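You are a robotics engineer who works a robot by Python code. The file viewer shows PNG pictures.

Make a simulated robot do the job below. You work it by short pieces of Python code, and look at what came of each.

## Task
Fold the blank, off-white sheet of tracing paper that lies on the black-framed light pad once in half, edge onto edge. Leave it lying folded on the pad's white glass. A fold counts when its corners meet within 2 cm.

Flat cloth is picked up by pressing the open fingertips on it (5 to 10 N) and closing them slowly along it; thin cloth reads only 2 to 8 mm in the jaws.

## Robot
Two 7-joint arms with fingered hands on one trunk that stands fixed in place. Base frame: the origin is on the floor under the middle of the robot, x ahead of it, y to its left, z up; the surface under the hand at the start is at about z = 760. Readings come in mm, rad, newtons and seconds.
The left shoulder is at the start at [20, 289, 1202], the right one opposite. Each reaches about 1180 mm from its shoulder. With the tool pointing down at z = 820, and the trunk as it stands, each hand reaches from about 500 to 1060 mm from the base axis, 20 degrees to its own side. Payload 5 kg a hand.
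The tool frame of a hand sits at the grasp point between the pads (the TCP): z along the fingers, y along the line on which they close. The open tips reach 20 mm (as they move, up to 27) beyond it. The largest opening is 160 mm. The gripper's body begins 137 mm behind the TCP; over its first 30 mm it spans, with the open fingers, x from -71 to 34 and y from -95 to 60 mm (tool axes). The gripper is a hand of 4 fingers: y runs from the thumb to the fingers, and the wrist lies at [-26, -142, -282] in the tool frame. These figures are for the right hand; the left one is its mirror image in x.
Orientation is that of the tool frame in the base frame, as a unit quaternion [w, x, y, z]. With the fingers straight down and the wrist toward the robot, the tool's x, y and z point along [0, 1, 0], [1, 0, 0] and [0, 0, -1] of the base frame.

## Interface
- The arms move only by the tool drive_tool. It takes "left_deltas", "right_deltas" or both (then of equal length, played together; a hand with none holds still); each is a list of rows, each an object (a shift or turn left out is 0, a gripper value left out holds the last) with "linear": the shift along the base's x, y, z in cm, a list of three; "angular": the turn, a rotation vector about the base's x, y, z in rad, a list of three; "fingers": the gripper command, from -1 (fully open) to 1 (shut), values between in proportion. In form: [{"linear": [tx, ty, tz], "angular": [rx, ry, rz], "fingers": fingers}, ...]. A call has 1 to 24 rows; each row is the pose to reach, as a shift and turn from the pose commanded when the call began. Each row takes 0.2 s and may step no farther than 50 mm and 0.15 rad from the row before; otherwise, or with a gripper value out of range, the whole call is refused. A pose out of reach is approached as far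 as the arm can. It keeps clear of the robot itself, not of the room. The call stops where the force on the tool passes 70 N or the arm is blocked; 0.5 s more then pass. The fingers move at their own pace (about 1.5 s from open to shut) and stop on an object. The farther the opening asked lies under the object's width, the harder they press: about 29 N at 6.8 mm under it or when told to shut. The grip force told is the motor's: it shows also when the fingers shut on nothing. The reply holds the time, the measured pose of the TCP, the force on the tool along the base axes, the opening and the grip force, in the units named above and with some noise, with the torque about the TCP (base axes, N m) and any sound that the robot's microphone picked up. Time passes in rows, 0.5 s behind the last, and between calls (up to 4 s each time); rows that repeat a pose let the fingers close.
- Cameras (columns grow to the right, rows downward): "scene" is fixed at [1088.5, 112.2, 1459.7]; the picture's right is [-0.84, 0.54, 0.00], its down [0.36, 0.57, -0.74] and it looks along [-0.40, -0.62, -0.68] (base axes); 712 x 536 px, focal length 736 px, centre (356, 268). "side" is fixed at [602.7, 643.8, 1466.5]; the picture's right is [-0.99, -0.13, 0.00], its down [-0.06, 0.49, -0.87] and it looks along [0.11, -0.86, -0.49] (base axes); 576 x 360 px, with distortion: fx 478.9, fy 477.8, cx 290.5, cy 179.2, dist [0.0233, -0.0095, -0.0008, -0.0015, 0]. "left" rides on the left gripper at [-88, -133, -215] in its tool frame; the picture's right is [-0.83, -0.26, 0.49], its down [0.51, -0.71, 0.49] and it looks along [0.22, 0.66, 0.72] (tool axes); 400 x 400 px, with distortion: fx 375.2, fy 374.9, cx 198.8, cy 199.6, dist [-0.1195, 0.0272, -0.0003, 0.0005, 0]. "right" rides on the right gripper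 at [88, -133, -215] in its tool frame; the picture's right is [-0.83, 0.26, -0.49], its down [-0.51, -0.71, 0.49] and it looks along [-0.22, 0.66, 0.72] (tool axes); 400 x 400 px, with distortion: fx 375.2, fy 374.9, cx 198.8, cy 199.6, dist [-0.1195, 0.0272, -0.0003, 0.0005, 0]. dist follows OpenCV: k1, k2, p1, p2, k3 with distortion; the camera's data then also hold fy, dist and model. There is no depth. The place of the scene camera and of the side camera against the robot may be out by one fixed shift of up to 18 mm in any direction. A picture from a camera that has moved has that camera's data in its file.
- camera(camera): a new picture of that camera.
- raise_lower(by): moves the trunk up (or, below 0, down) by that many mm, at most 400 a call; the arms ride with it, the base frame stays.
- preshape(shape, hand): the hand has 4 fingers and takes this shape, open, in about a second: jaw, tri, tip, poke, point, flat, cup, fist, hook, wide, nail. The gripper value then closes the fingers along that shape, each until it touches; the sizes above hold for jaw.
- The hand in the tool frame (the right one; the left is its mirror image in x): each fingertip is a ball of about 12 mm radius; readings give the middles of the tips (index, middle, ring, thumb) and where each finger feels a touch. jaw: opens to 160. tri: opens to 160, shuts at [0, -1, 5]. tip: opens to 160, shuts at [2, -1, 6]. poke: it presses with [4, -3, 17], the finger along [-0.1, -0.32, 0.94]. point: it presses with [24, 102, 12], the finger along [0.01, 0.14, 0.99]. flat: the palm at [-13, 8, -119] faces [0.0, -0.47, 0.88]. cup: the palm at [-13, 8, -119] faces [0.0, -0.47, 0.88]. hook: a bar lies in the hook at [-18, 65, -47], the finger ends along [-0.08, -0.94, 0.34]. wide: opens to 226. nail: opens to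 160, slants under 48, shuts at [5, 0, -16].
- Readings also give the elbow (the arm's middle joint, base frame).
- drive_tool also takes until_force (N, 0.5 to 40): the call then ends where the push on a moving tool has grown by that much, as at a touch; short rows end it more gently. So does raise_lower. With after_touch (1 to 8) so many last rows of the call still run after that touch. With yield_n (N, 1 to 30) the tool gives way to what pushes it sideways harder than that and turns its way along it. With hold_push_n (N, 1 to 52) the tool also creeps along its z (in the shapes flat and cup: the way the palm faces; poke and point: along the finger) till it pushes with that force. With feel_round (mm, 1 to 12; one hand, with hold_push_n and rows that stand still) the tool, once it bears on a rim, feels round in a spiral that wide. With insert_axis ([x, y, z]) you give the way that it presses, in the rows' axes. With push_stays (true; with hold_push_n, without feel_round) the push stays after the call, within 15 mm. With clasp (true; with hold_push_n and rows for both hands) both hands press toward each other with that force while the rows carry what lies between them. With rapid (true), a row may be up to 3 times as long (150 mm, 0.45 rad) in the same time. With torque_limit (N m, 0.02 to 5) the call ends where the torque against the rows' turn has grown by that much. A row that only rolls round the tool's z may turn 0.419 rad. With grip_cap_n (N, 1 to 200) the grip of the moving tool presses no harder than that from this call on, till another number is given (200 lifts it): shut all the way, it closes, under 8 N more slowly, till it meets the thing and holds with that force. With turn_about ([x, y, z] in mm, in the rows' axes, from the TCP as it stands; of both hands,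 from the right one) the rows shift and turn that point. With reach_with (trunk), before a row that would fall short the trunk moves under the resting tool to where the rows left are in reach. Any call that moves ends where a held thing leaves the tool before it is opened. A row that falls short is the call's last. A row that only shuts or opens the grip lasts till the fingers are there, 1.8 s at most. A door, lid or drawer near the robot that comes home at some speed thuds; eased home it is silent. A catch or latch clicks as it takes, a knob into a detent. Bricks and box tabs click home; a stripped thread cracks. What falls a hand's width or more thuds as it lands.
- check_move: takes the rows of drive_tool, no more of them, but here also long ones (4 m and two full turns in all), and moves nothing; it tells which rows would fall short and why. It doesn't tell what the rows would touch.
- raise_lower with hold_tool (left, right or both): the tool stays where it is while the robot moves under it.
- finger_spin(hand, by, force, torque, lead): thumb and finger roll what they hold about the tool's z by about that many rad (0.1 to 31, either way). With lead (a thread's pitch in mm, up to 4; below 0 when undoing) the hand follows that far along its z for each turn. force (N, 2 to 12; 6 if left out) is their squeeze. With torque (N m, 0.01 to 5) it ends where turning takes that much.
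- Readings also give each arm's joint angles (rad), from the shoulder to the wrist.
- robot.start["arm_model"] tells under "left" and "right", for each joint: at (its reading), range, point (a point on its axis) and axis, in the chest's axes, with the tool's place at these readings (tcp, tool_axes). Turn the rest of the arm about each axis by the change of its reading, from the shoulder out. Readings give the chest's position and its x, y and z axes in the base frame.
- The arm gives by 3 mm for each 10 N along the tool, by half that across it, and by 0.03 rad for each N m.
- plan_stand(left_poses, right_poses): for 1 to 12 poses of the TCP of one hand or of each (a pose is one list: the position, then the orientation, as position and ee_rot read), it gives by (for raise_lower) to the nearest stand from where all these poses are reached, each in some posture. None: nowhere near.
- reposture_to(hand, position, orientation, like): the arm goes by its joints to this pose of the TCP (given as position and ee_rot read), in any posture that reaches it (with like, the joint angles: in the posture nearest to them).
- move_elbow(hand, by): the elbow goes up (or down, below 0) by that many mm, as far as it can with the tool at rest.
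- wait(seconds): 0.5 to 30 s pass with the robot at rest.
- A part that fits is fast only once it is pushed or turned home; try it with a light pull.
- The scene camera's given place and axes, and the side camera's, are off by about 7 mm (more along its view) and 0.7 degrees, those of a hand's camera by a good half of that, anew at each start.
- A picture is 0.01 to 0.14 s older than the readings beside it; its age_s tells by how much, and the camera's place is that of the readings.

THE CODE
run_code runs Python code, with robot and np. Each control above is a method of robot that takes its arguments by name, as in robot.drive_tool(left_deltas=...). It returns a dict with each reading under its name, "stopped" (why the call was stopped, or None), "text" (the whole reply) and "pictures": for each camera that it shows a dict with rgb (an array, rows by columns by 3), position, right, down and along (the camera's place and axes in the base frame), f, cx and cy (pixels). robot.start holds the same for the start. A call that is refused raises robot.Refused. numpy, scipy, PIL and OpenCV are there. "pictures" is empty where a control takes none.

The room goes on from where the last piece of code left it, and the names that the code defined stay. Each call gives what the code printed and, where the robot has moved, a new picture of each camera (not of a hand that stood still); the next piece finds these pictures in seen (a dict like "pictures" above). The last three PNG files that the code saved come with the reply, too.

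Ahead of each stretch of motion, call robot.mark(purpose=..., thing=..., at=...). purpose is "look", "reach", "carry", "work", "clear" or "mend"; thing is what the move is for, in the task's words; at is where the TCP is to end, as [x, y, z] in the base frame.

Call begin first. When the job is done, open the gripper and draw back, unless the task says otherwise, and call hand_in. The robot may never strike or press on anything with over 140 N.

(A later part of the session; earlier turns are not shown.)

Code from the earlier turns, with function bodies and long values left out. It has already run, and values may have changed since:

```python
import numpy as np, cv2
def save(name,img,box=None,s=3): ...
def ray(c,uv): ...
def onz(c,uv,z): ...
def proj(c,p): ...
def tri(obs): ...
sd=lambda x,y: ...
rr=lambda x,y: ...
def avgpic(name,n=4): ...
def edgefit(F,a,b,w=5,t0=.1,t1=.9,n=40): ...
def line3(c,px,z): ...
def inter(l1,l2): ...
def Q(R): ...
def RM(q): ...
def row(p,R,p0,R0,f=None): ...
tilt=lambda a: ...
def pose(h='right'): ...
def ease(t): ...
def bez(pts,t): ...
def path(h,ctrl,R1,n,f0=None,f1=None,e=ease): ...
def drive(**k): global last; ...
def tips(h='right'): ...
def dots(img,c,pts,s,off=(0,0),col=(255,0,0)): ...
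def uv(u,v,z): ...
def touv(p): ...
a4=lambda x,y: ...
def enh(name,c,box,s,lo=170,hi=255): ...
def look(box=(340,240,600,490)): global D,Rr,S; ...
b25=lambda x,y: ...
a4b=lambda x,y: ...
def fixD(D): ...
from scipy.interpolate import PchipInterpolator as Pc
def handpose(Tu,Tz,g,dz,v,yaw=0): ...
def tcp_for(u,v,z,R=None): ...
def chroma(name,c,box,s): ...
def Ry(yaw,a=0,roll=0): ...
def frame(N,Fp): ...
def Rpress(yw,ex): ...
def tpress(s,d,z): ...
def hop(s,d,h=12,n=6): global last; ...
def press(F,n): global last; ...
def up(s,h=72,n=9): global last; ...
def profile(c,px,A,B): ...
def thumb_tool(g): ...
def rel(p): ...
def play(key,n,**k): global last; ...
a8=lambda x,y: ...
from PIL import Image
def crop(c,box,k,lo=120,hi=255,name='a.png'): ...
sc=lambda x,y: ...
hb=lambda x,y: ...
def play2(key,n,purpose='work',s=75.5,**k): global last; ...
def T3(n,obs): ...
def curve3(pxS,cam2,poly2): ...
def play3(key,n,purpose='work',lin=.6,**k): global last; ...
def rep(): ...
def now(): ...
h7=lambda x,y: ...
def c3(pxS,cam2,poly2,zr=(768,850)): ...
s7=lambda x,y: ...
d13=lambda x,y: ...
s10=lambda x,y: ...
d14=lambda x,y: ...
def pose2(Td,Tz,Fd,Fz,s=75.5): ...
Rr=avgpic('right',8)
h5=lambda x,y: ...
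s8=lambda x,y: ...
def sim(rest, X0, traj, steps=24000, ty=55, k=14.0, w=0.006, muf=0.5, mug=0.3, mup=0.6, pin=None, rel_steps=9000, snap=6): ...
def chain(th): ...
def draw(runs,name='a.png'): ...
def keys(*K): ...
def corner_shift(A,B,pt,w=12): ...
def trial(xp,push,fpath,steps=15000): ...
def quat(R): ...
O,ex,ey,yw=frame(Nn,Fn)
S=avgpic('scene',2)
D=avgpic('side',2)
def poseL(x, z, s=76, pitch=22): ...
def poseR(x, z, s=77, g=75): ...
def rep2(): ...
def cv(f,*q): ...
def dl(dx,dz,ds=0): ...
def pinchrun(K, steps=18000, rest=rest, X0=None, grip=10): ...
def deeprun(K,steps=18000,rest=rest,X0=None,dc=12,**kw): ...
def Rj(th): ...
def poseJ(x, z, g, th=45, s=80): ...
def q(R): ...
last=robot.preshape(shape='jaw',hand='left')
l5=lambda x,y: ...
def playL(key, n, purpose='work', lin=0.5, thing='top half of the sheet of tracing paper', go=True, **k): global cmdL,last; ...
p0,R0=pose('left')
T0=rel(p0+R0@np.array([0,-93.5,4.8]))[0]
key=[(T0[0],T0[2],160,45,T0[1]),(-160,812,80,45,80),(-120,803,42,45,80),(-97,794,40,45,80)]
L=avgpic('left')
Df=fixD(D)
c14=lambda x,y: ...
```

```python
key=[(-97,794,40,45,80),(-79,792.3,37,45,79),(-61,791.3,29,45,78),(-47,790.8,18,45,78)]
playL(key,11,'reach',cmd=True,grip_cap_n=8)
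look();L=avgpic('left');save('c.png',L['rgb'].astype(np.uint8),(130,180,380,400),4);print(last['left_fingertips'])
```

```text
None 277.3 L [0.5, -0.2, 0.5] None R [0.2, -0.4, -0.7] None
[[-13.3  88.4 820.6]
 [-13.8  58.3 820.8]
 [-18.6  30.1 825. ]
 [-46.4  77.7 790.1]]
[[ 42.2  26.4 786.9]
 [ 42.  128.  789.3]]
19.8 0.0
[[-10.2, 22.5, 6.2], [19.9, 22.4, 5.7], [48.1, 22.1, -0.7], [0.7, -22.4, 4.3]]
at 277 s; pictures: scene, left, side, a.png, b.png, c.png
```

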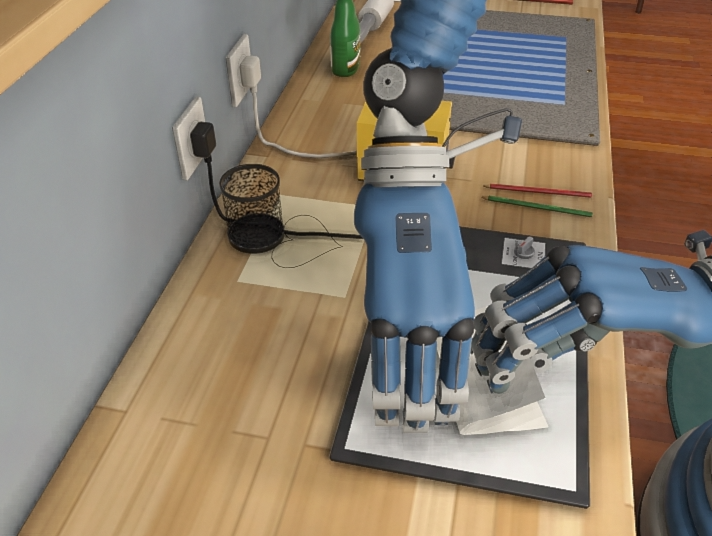

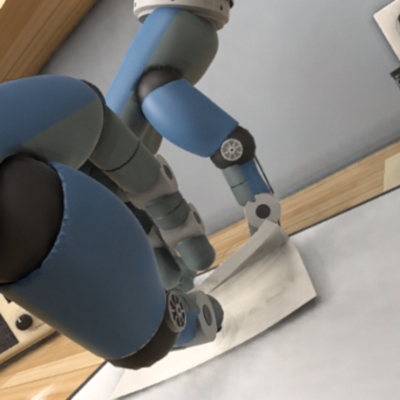

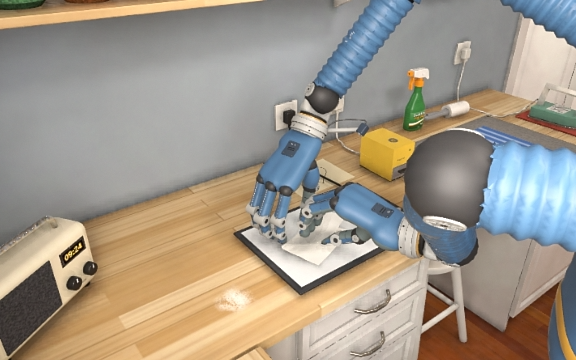

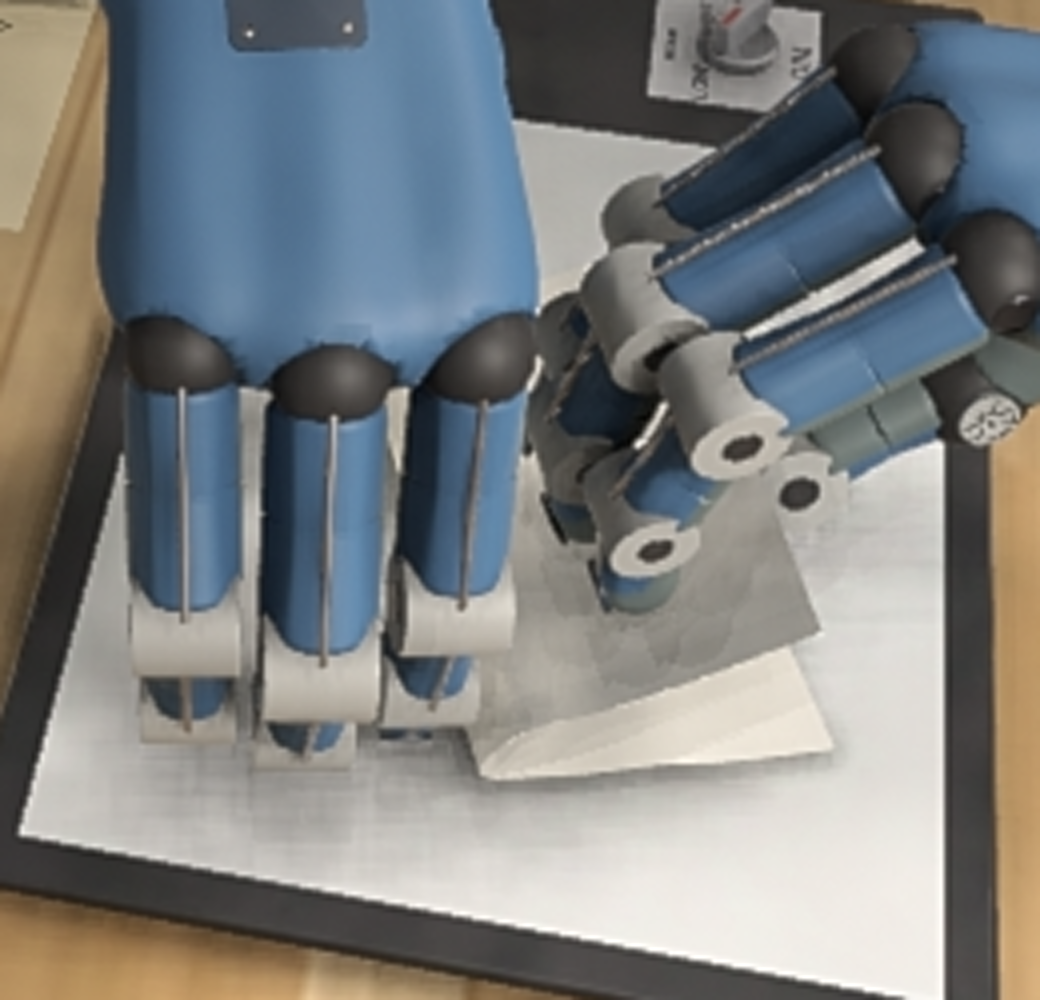

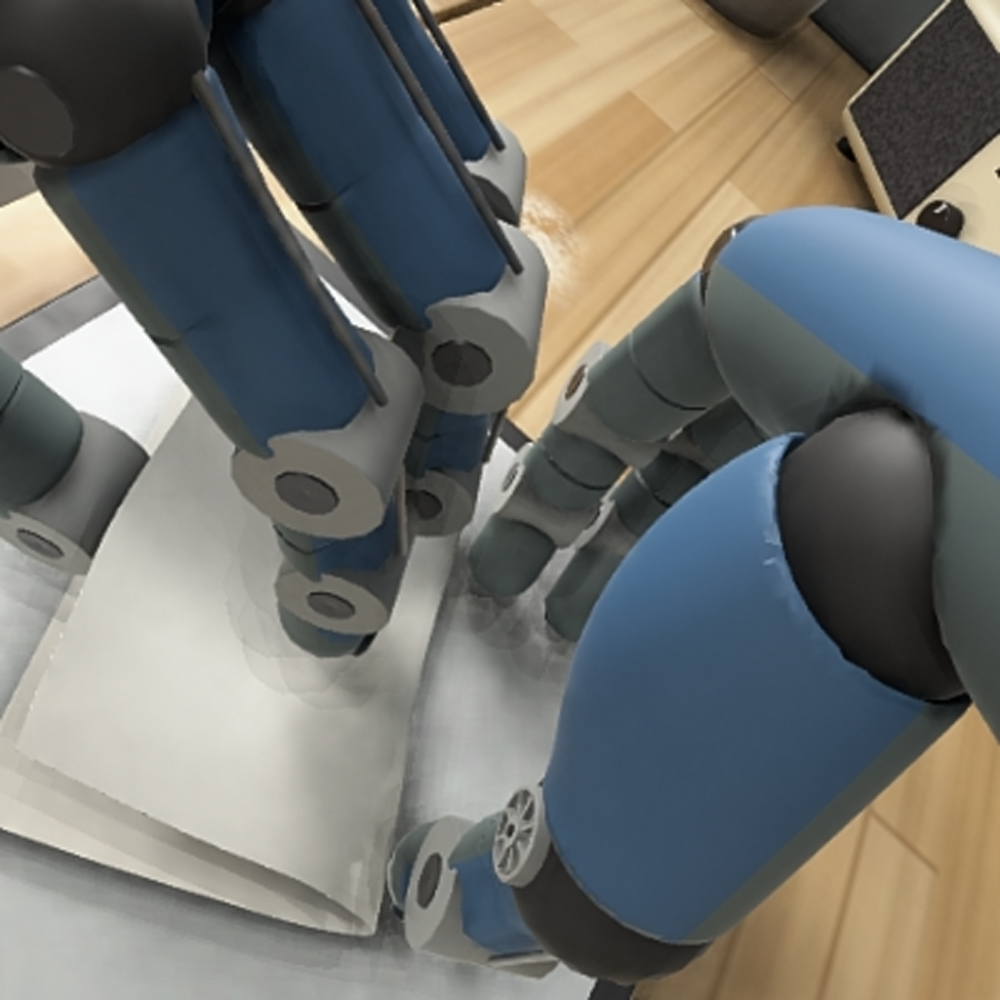

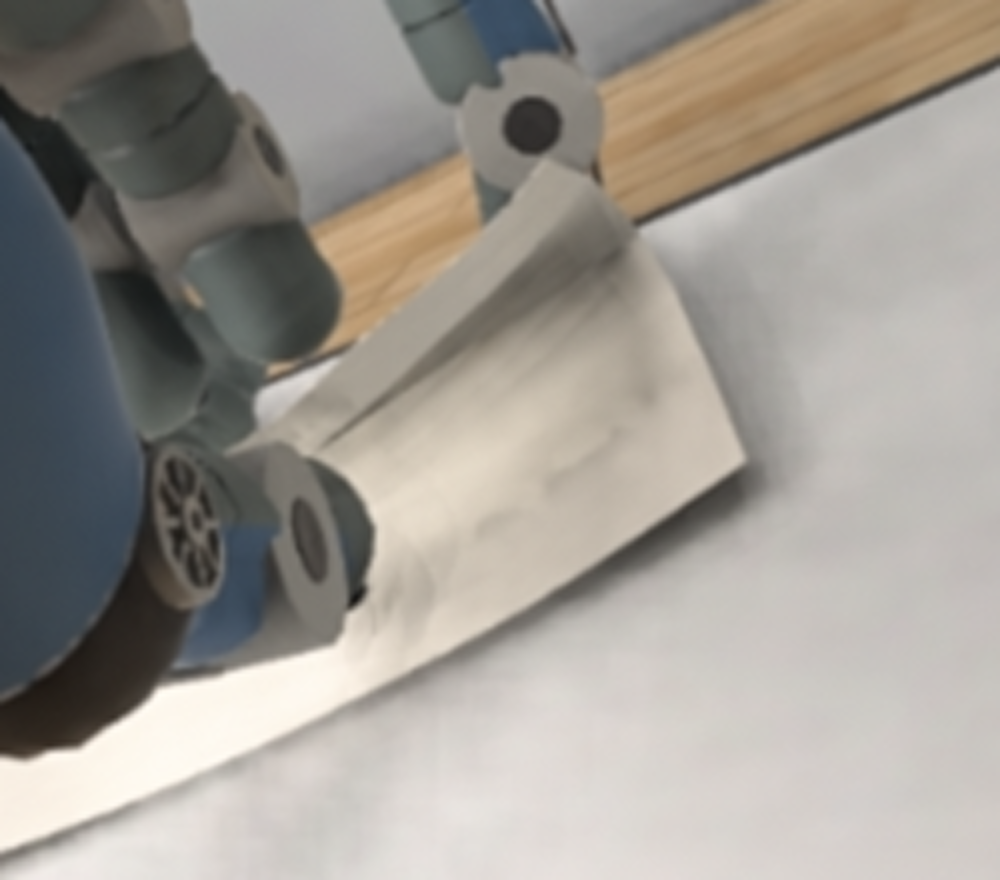

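```python
key=[(-47,790.8,18,45,78),(-47,791,9,45,78),(-47,791,0,45,78),(-46,790.8,0,45,78)]
playL(key,6,'work',lin=1,cmd=True,grip_cap_n=10)
look();L=avgpic('left');save('b.png',L['rgb'].astype(np.uint8),(130,180,380,400),4);print(last['left_fingertips'])
```

```text
None 279.2 L [0.8, 0.1, -0.2] None R [0.5, 0.2, 0.4] None
[[-29.6  88.4 804.2]
 [-33.9  58.3 802.7]
 [-37.1  28.4 807.7]
 [-46.4  77.4 790.2]]
[[ 42.2  26.4 786.9]
 [ 42.  128.  789.1]]
0.0 9.4
[[-11.1, 7.8, 7.6], [19.0, 3.9, 5.6], [48.9, 5.2, -0.2], [-0.1, -13.9, 5.6]]
at 280 s; pictures: scene, left, side, a.png, c.png, b.png
```

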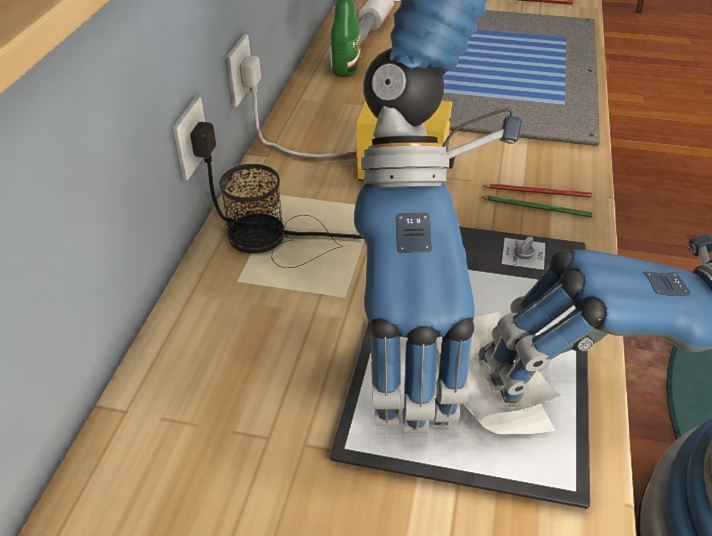

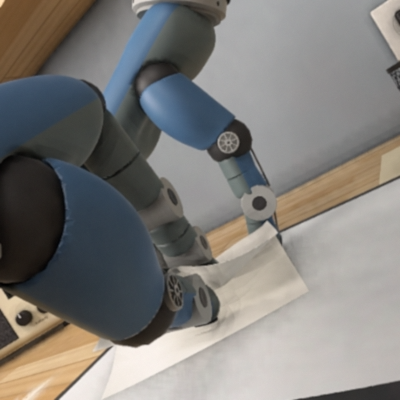

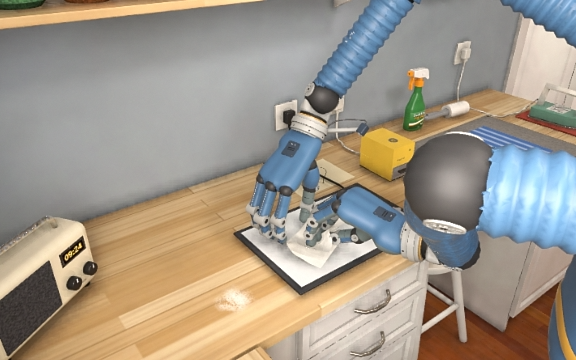

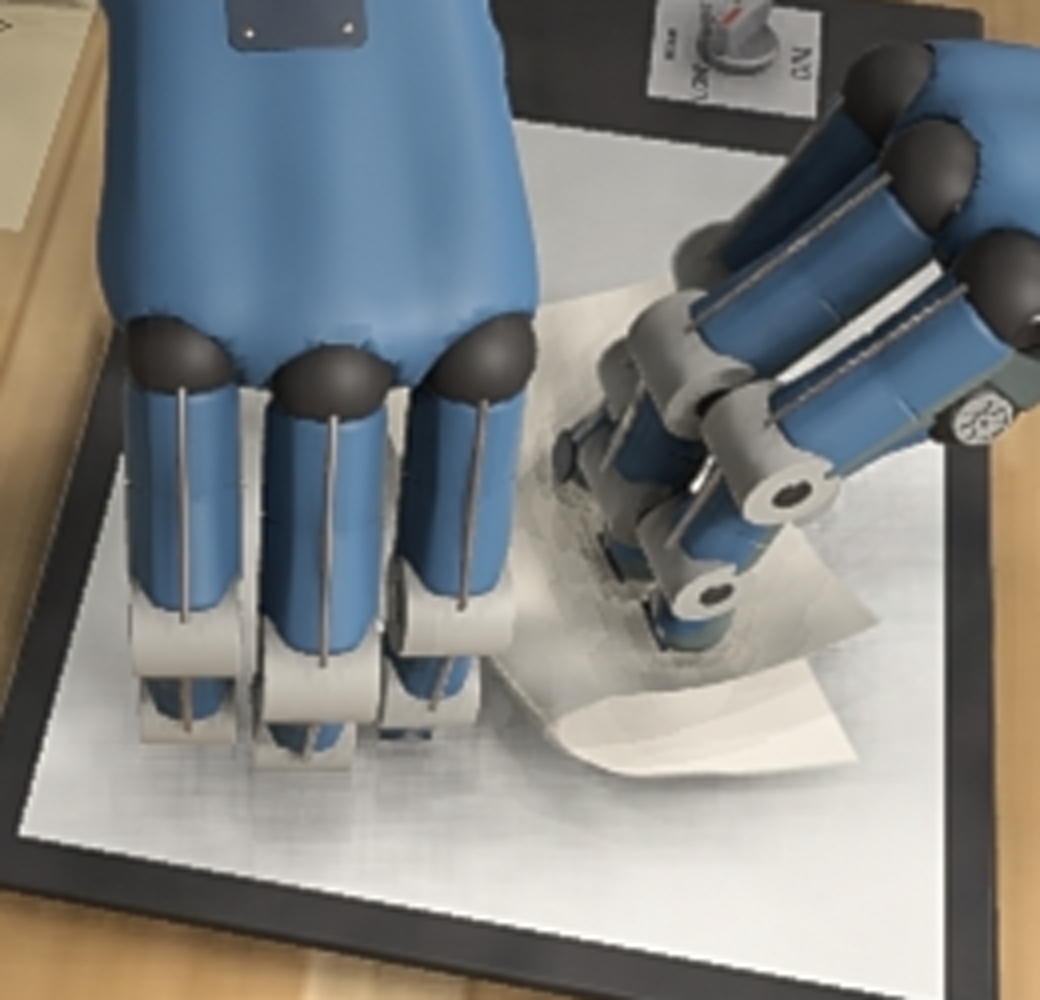

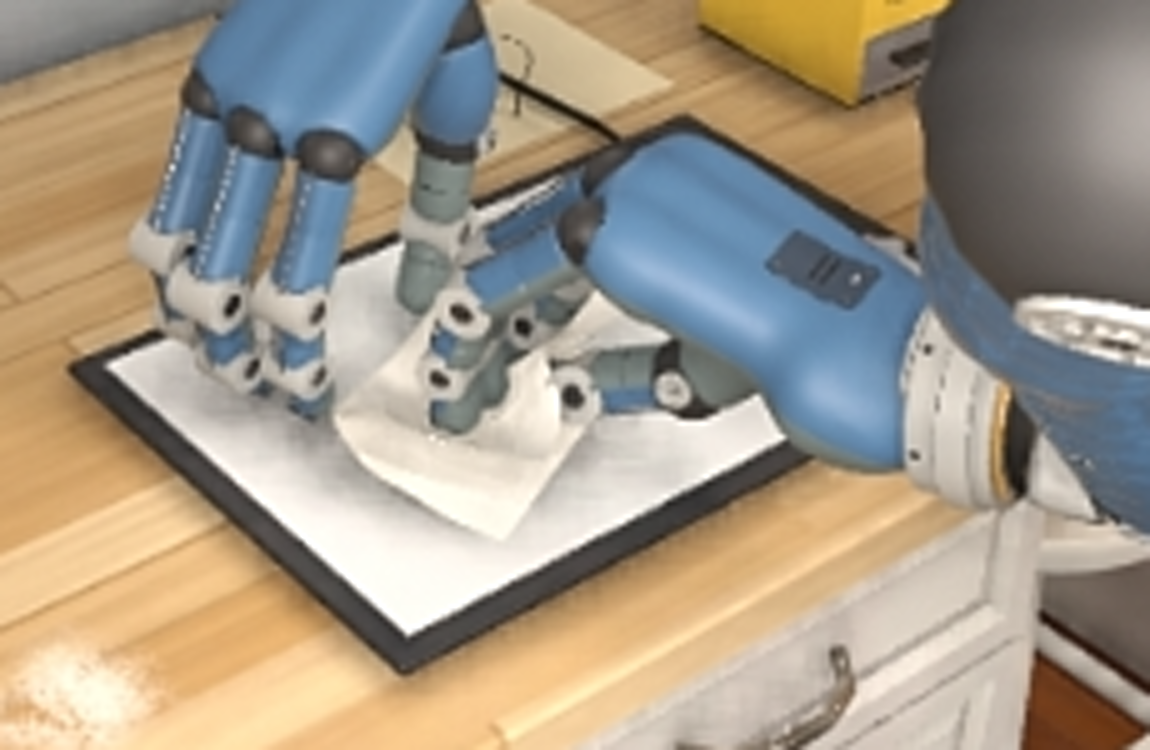

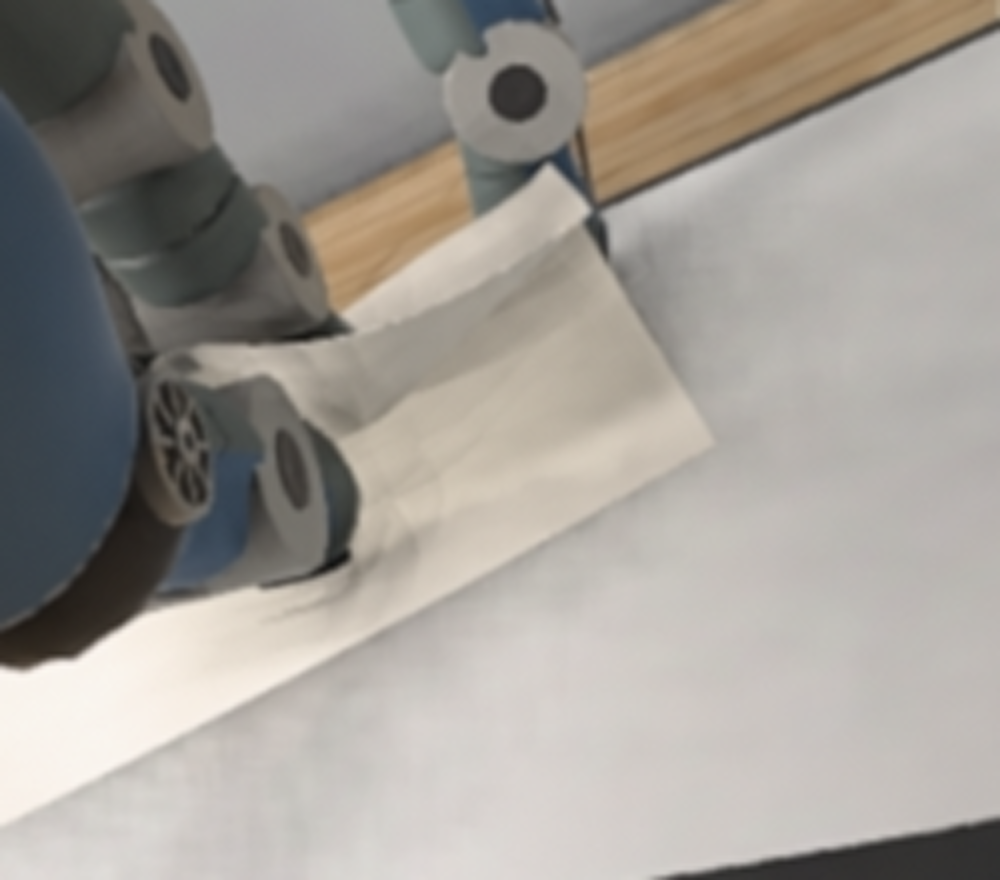

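```python
Df=fixD(D)
save('b.png',Rr['rgb'].astype(np.uint8),None,2.5)
crop(S,(455,365,575,445),9,120,250,'a.png')
crop(D,(280,212,350,275),14,150,255,'c.png')
T3('near bottom',[(S,a4(857,760)),(Df,sd(501,541))])
T3('near spine',[(S,a4(553,728)),(Df,sd(333,420))])
print(last['left_touch'] if 'left_touch' in last else None)
```

```text
near bottom [-81.1  -3.9 775.4] [1. 1.]
near spine [  8.3  -1.7 804.7] [0.9 0.9]
None
at 280 s; pictures: b.png, a.png, c.png
```

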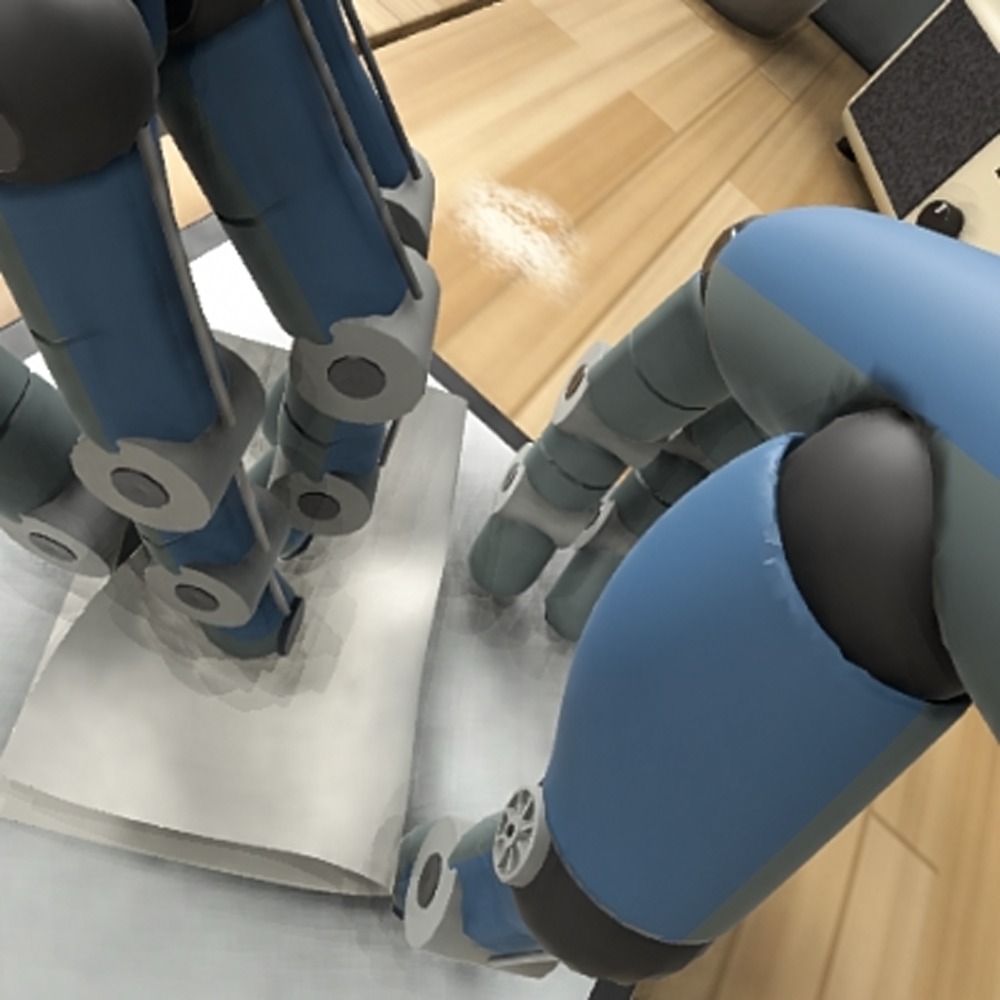

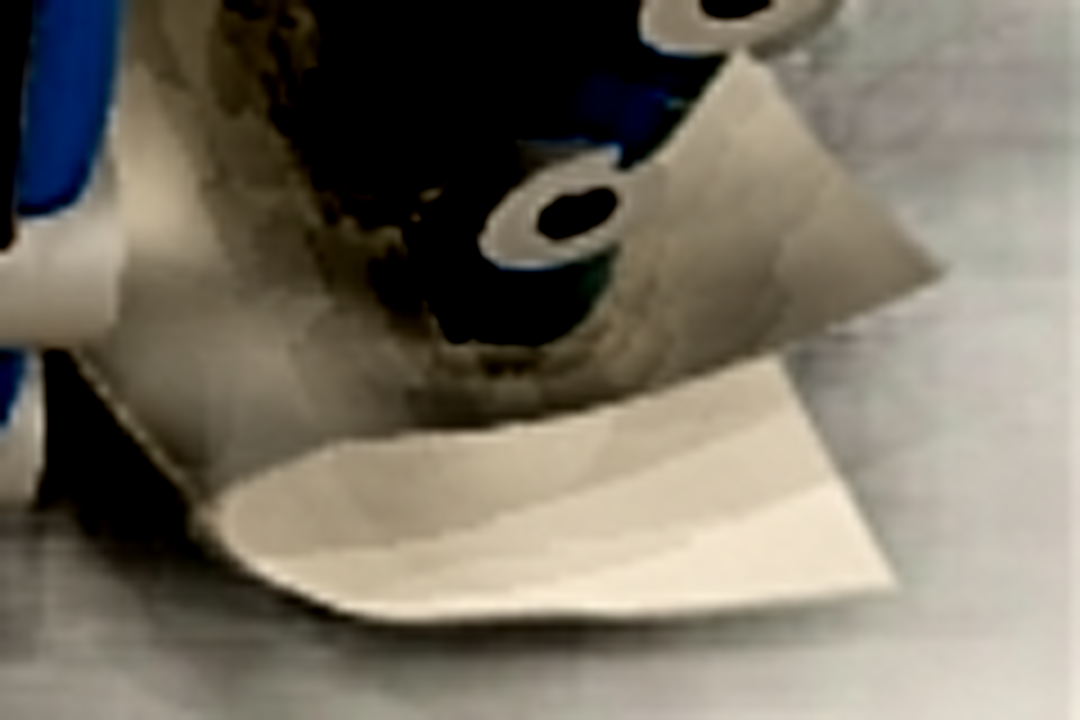

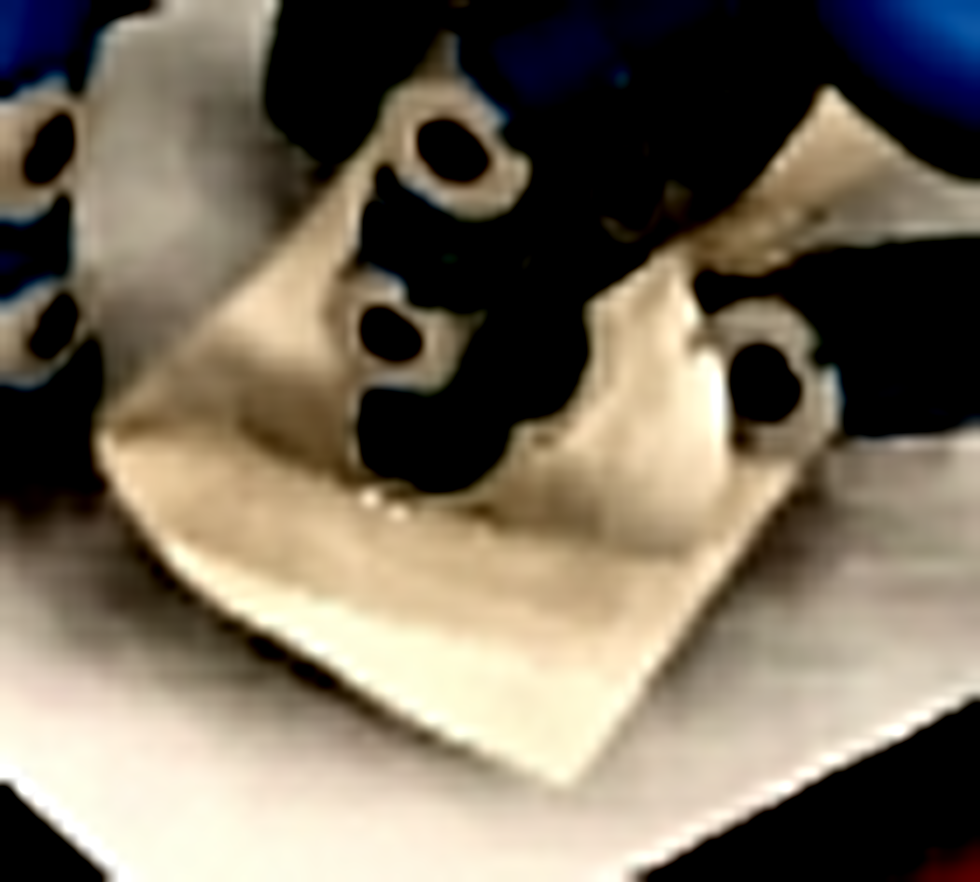

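```python
def cc(c1,px,cam2,poly2,zr=(768,850)):
    out=[];poly2=np.array(poly2,float)
    dense=np.vstack([np.linspace(poly2[i],poly2[i+1],80) for i in range(len(poly2)-1)])
    for q in px:
        zs=np.arange(*zr,.25);P=np.array([onz(c1,q,z) for z in zs]);pp=proj(cam2,P)
        d=np.linalg.norm(pp[:,None]-dense[None],axis=2).min(1);out.append(np.r_[rel(P[d.argmin()])[0],d.min()])
    return np.array(out)
c14=lambda x,y:((x+.5)/14-.5+280,(y+.5)/14-.5+212)
a9=lambda x,y:((x+.5)/9-.5+455,(y+.5)/9-.5+365)
print(cc(Rr,[b25(*q) for q in [(466,402),(457,480),(443,570),(422,680),(410,780),(392,893)]],Df,[c14(*q) for q in [(95,440),(200,330),(300,215),(380,120),(450,30)]]))
print('top near edge');print(cc(S,[a9(*q) for q in [(205,515),(270,475),(340,443),(480,428),(620,400),(780,352),(945,272)]],Df,[c14(*q) for q in [(95,440),(220,435),(370,495),(480,515),(600,548),(700,550)]]))
print('bottom near edge');print(cc(S,[a9(*q) for q in [(205,515),(280,585),(370,622),(520,615),(700,612),(897,587)]],Df,[c14(*q) for q in [(95,440),(140,530),(185,585),(330,675),(450,735),(565,790)]]))
l4=lambda x,y:((x+.5)/4-.5+130,(y+.5)/4-.5+180)
T3('far top',[(L,l4(552,163)),(Df,c14(830,88))]);T3('far top',[(L,l4(552,163)),(Rr,b25(0,775))]);print(rel(onz(L,l4(717,442),772)))
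print(rel(onz(Rr,b25(392,893),775)))
```

```text
[[  9.5  -2.7 806.8   0.6]
 [ 17.7  15.8 793.    0. ]
 [ 22.2  45.6 788.    0. ]
 [ 23.   83.8 791.    0. ]
 [ 27.9 109.9 786.8   0. ]
 [ 28.1 140.4 792.    0. ]]
top near edge
[[  8.5  -1.  805.    0. ]
 [ -0.    2.2 807.    0.1]
 [ -8.7   3.6 809.8   0. ]
 [-24.8   1.1 813.    0. ]
 [-43.5   4.5 810.5   0. ]
 [-64.3   8.  811.5   0. ]
 [-88.6  17.5 810.5   0. ]]
bottom near edge
[[  8.7  -1.3 805.5   0.2]
 [ -1.2  -4.3 793.5   0. ]
 [-11.9  -7.8 788.8   0. ]
 [-35.    0.  774.5   0. ]
 [-57.   -2.8 774.8   0. ]
 [-81.8  -3.3 775.8   1. ]]
far top [-50.5 143.3 814.6] [1.9 1.9]
far top [-62.5 148.7 817.8] [3.3 3.3]
[[-73.  146.2 772. ]]
[[ 34.6 135.5 775. ]]
at 280 s; pictures: none, as the robot has not moved
```

```python
key=[(-46,790.8,0,45,78),(-38,791,0,45,79),(-30,791,0,45,80)]
playL(key,7,'work',cmd=True,grip_cap_n=4)
def look2():
    global L,Df
    look();Df=fixD(D);L=avgpic('left')
    a=Image.fromarray(crop(S,(450,360,570,445),8,90,250,'t.png').astype(np.uint8))
    c=Image.fromarray(crop(D,(275,205,355,275),12,100,255,'t.png').astype(np.uint8))
    im=Image.new('RGB',(960,680+840));im.paste(a,(0,0));im.paste(c,(0,680));im.save('a.png')
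    save('b.png',Rr['rgb'].astype(np.uint8),None,2.5)
    save('c.png',L['rgb'].astype(np.uint8),(130,180,380,400),4)
look2();print(last['left_fingertips'])
```

```text
None 281.4 L [0.3, 0.1, 0.5] None R [-0.1, -0.5, 0.1] None
[[-13.1  91.4 802.9]
 [-15.4  61.3 801.9]
 [-20.5  31.5 806.4]
 [-28.7  79.4 789.9]]
[[ 42.1  26.5 786.8]
 [ 42.1 128.1 789.2]]
0.0 4.2
[[-11.1, 7.8, 7.6], [19.1, 5.6, 6.6], [48.9, 5.2, -0.2], [1.0, -12.4, 5.7]]
at 281 s; pictures: scene, left, side, a.png, b.png, c.png
```

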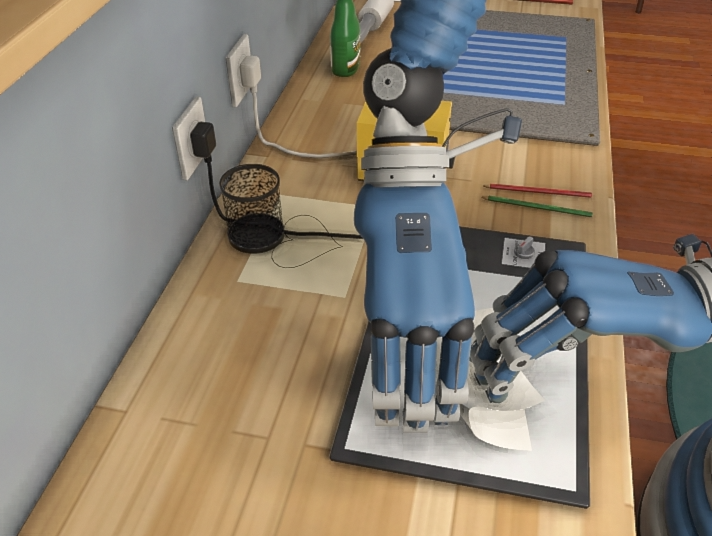

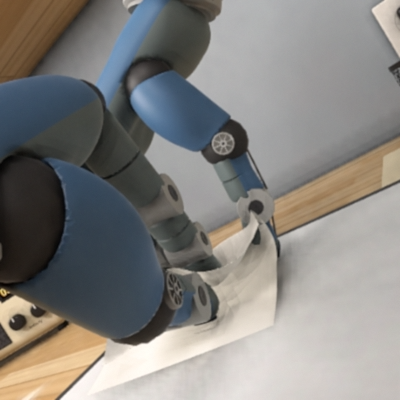

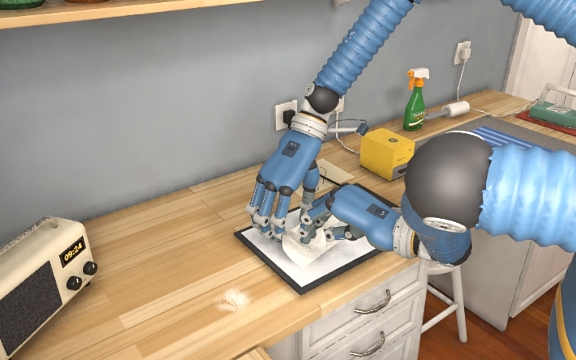

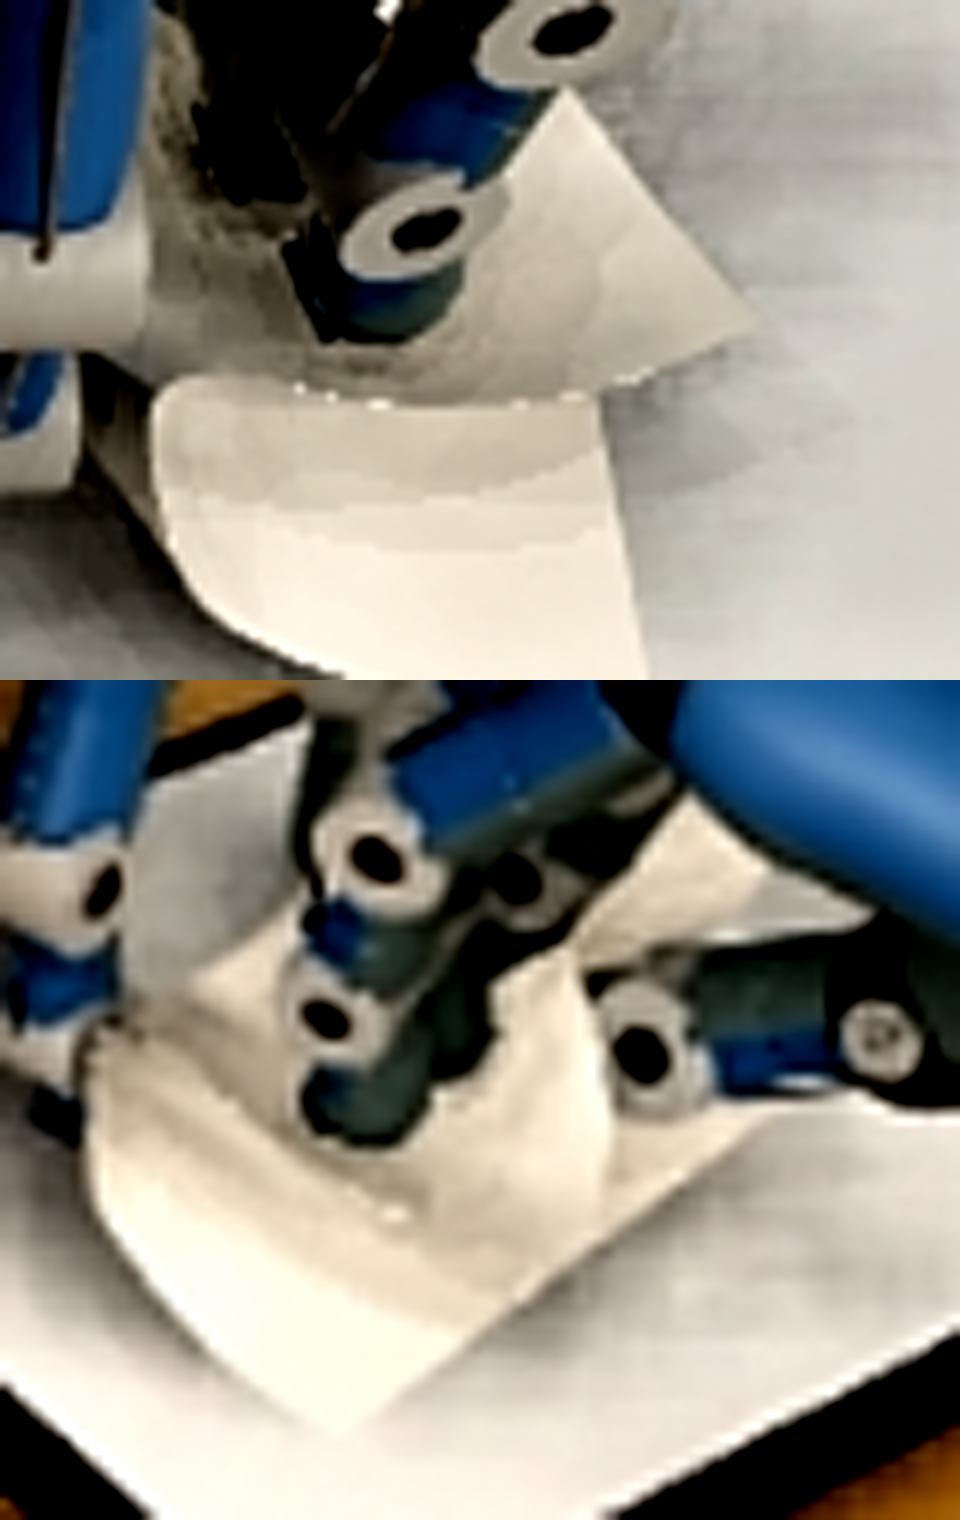

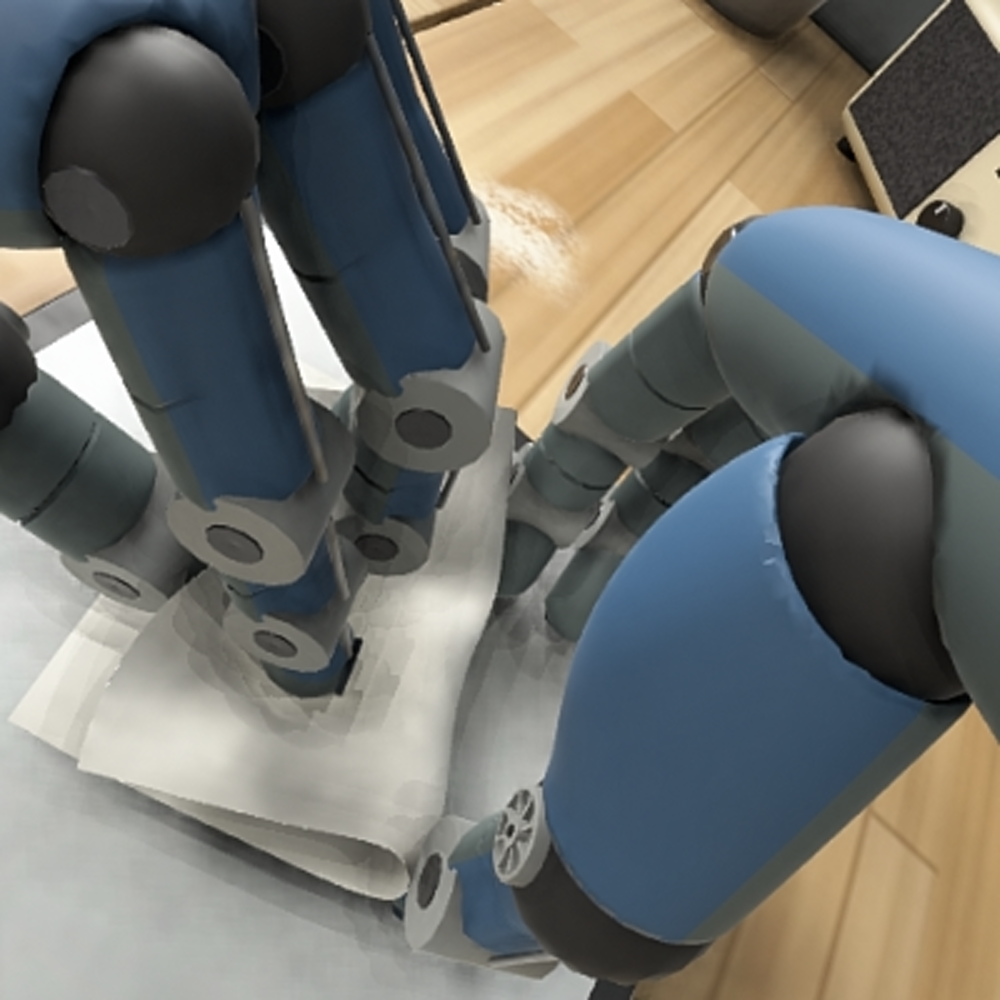

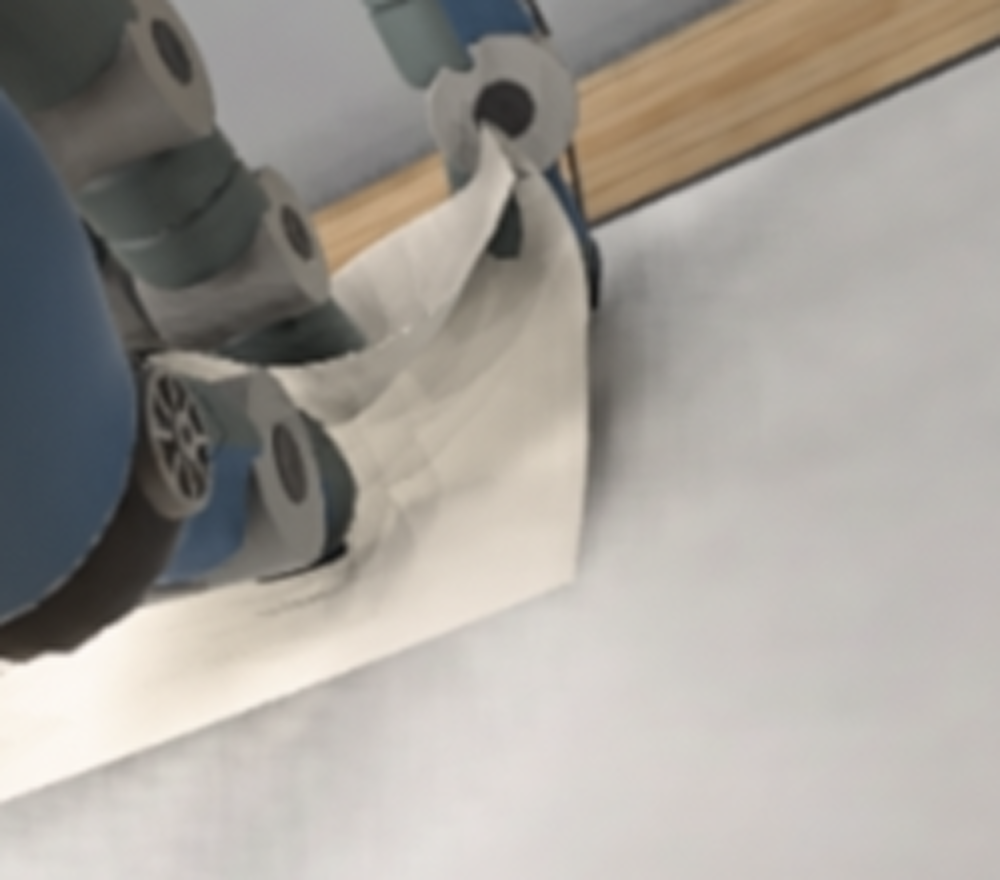

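```python
crop(S,(455,385,560,460),10,120,250,'a.png')
crop(Rr,(0,235,190,375),6,40,240,'b.png')
crop(L,(190,200,295,335),8,60,230,'c.png')
c12=lambda x,y:((x+.5)/12-.5+275,(y-680+.5)/12-.5+205)
a8=lambda x,y:((x+.5)/8-.5+450,(y+.5)/8-.5+360)
T3('near bottom',[(S,(530.5,450.5)),(Df,c12(340,1440))])
T3('near apex',[(S,a8(160,390)),(Df,c12(95,1035)),(Rr,b25(515,410))])
T3('far bottom',[(L,l4(575,580)),(Rr,b25(10,718))])
T3('far top',[(L,l4(483,122)),(Rr,b25(78,768)),(Df,c12(688,795))])
for z in (800,810,820):print(rel(onz(S,a8(765,322),z)))
```

```text
near bottom [-48.4 -23.8 773.5] [0.3 0.3]
near apex [ 20.    4.3 822.1] [2.6 2.4 1.4]
far bottom [-68.6 123.7 766.5] [1.2 1.2]
far top [-42.  141.8 823.4] [3.8 9.6 9.3]
[[-75.1  20.5 800. ]]
[[-70.9  13.4 810. ]]
[[-66.7   6.3 820. ]]
at 281 s; pictures: a.png, b.png, c.png
```

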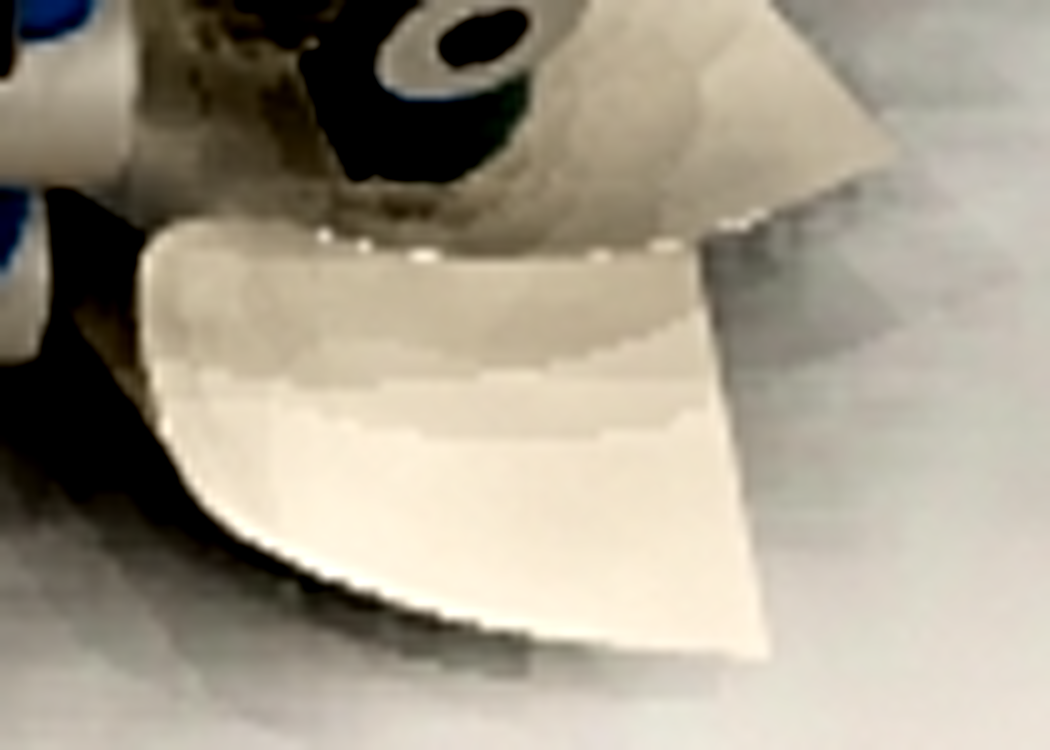

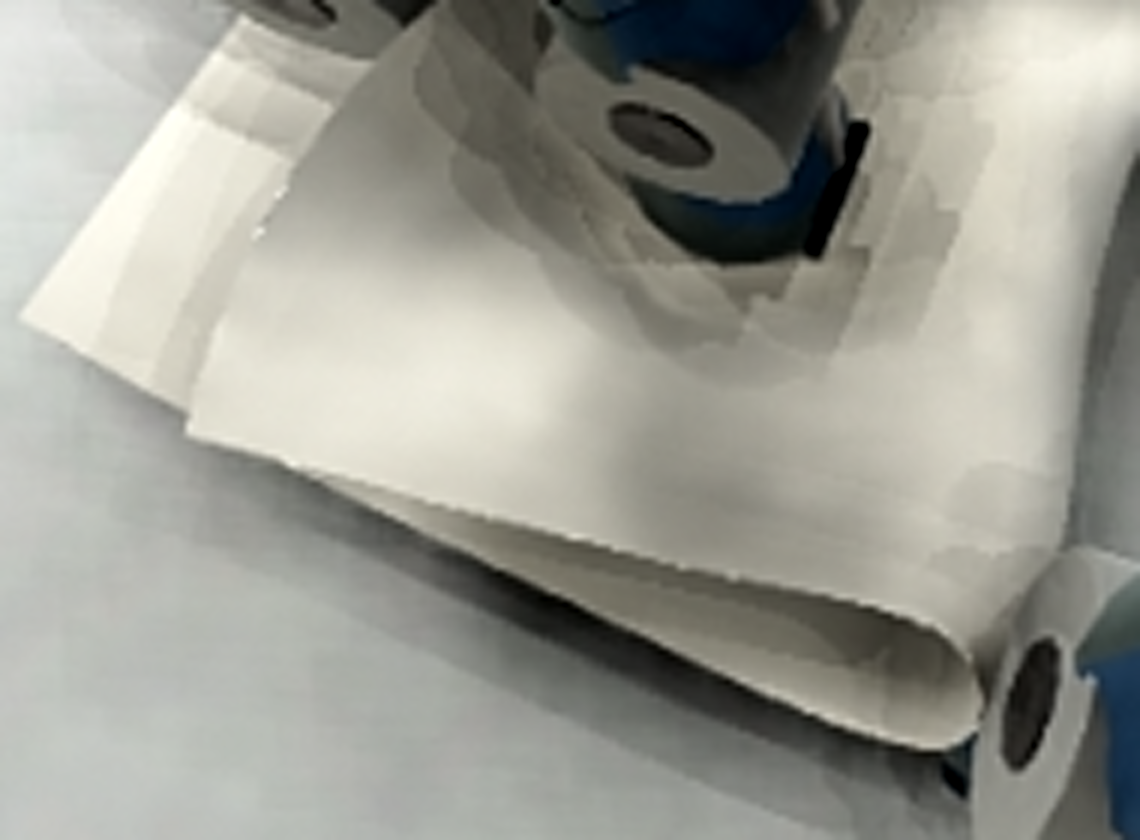

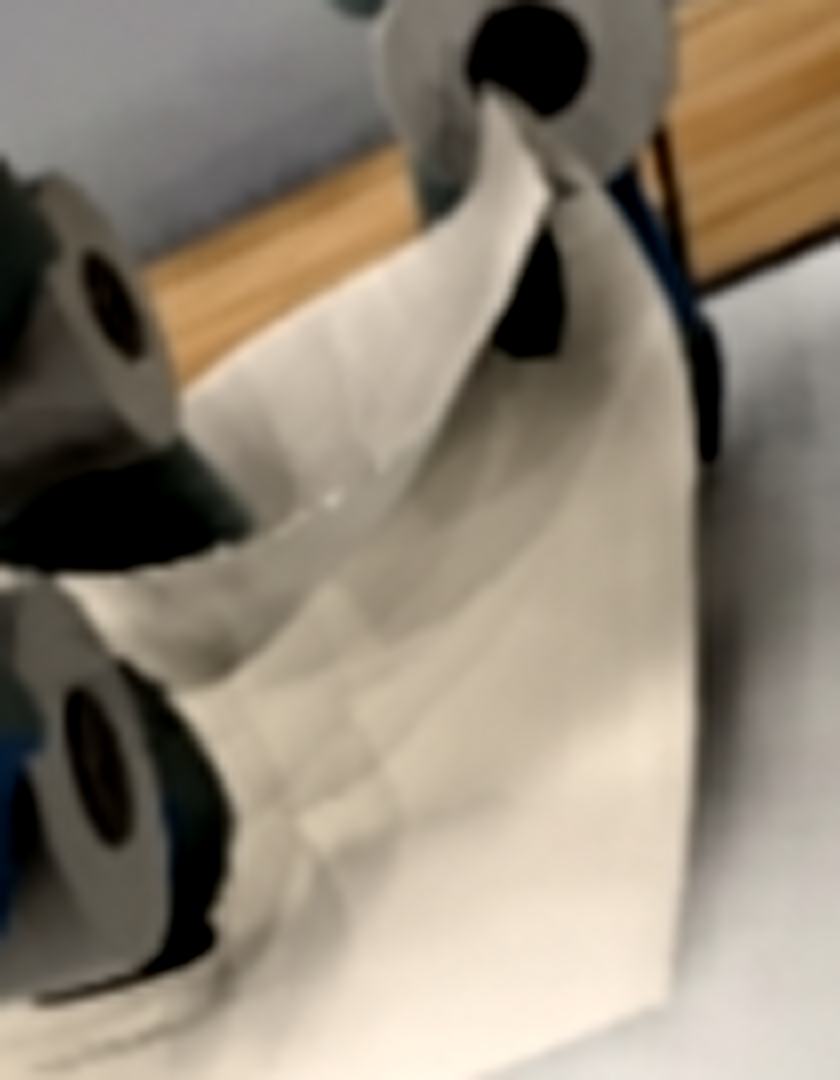

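```python
key=[(-30,791,0,45,80),(-36,793,16,45,80),(-46,792.5,32,45,80),(-70,792.5,40,45,80),(-105,797,44,45,80),(-125,806,44,45,80)]
playL(key,14,'mend',cmd=True,grip_cap_n=10)
look();Df=fixD(D);L=avgpic('left');print(last['left_fingertips'])
```

```text
None 284.6 L [0.1, 0.1, 0.6] None R [0.9, 0.4, 0.6] None
[[ -71.5   89.6  853.7]
 [ -73.1   59.   854.9]
 [ -76.2   29.   859. ]
 [-123.4   78.6  806.7]]
[[ 42.1  26.5 787.1]
 [ 41.9 128.  789.3]]
43.9 0.1
[[-10.8, 34.4, 7.9], [19.8, 34.2, 5.8], [49.8, 35.0, 0.6], [0.4, -35.5, 4.2]]
at 285 s; pictures: scene, left, side, a.png, b.png, c.png
```

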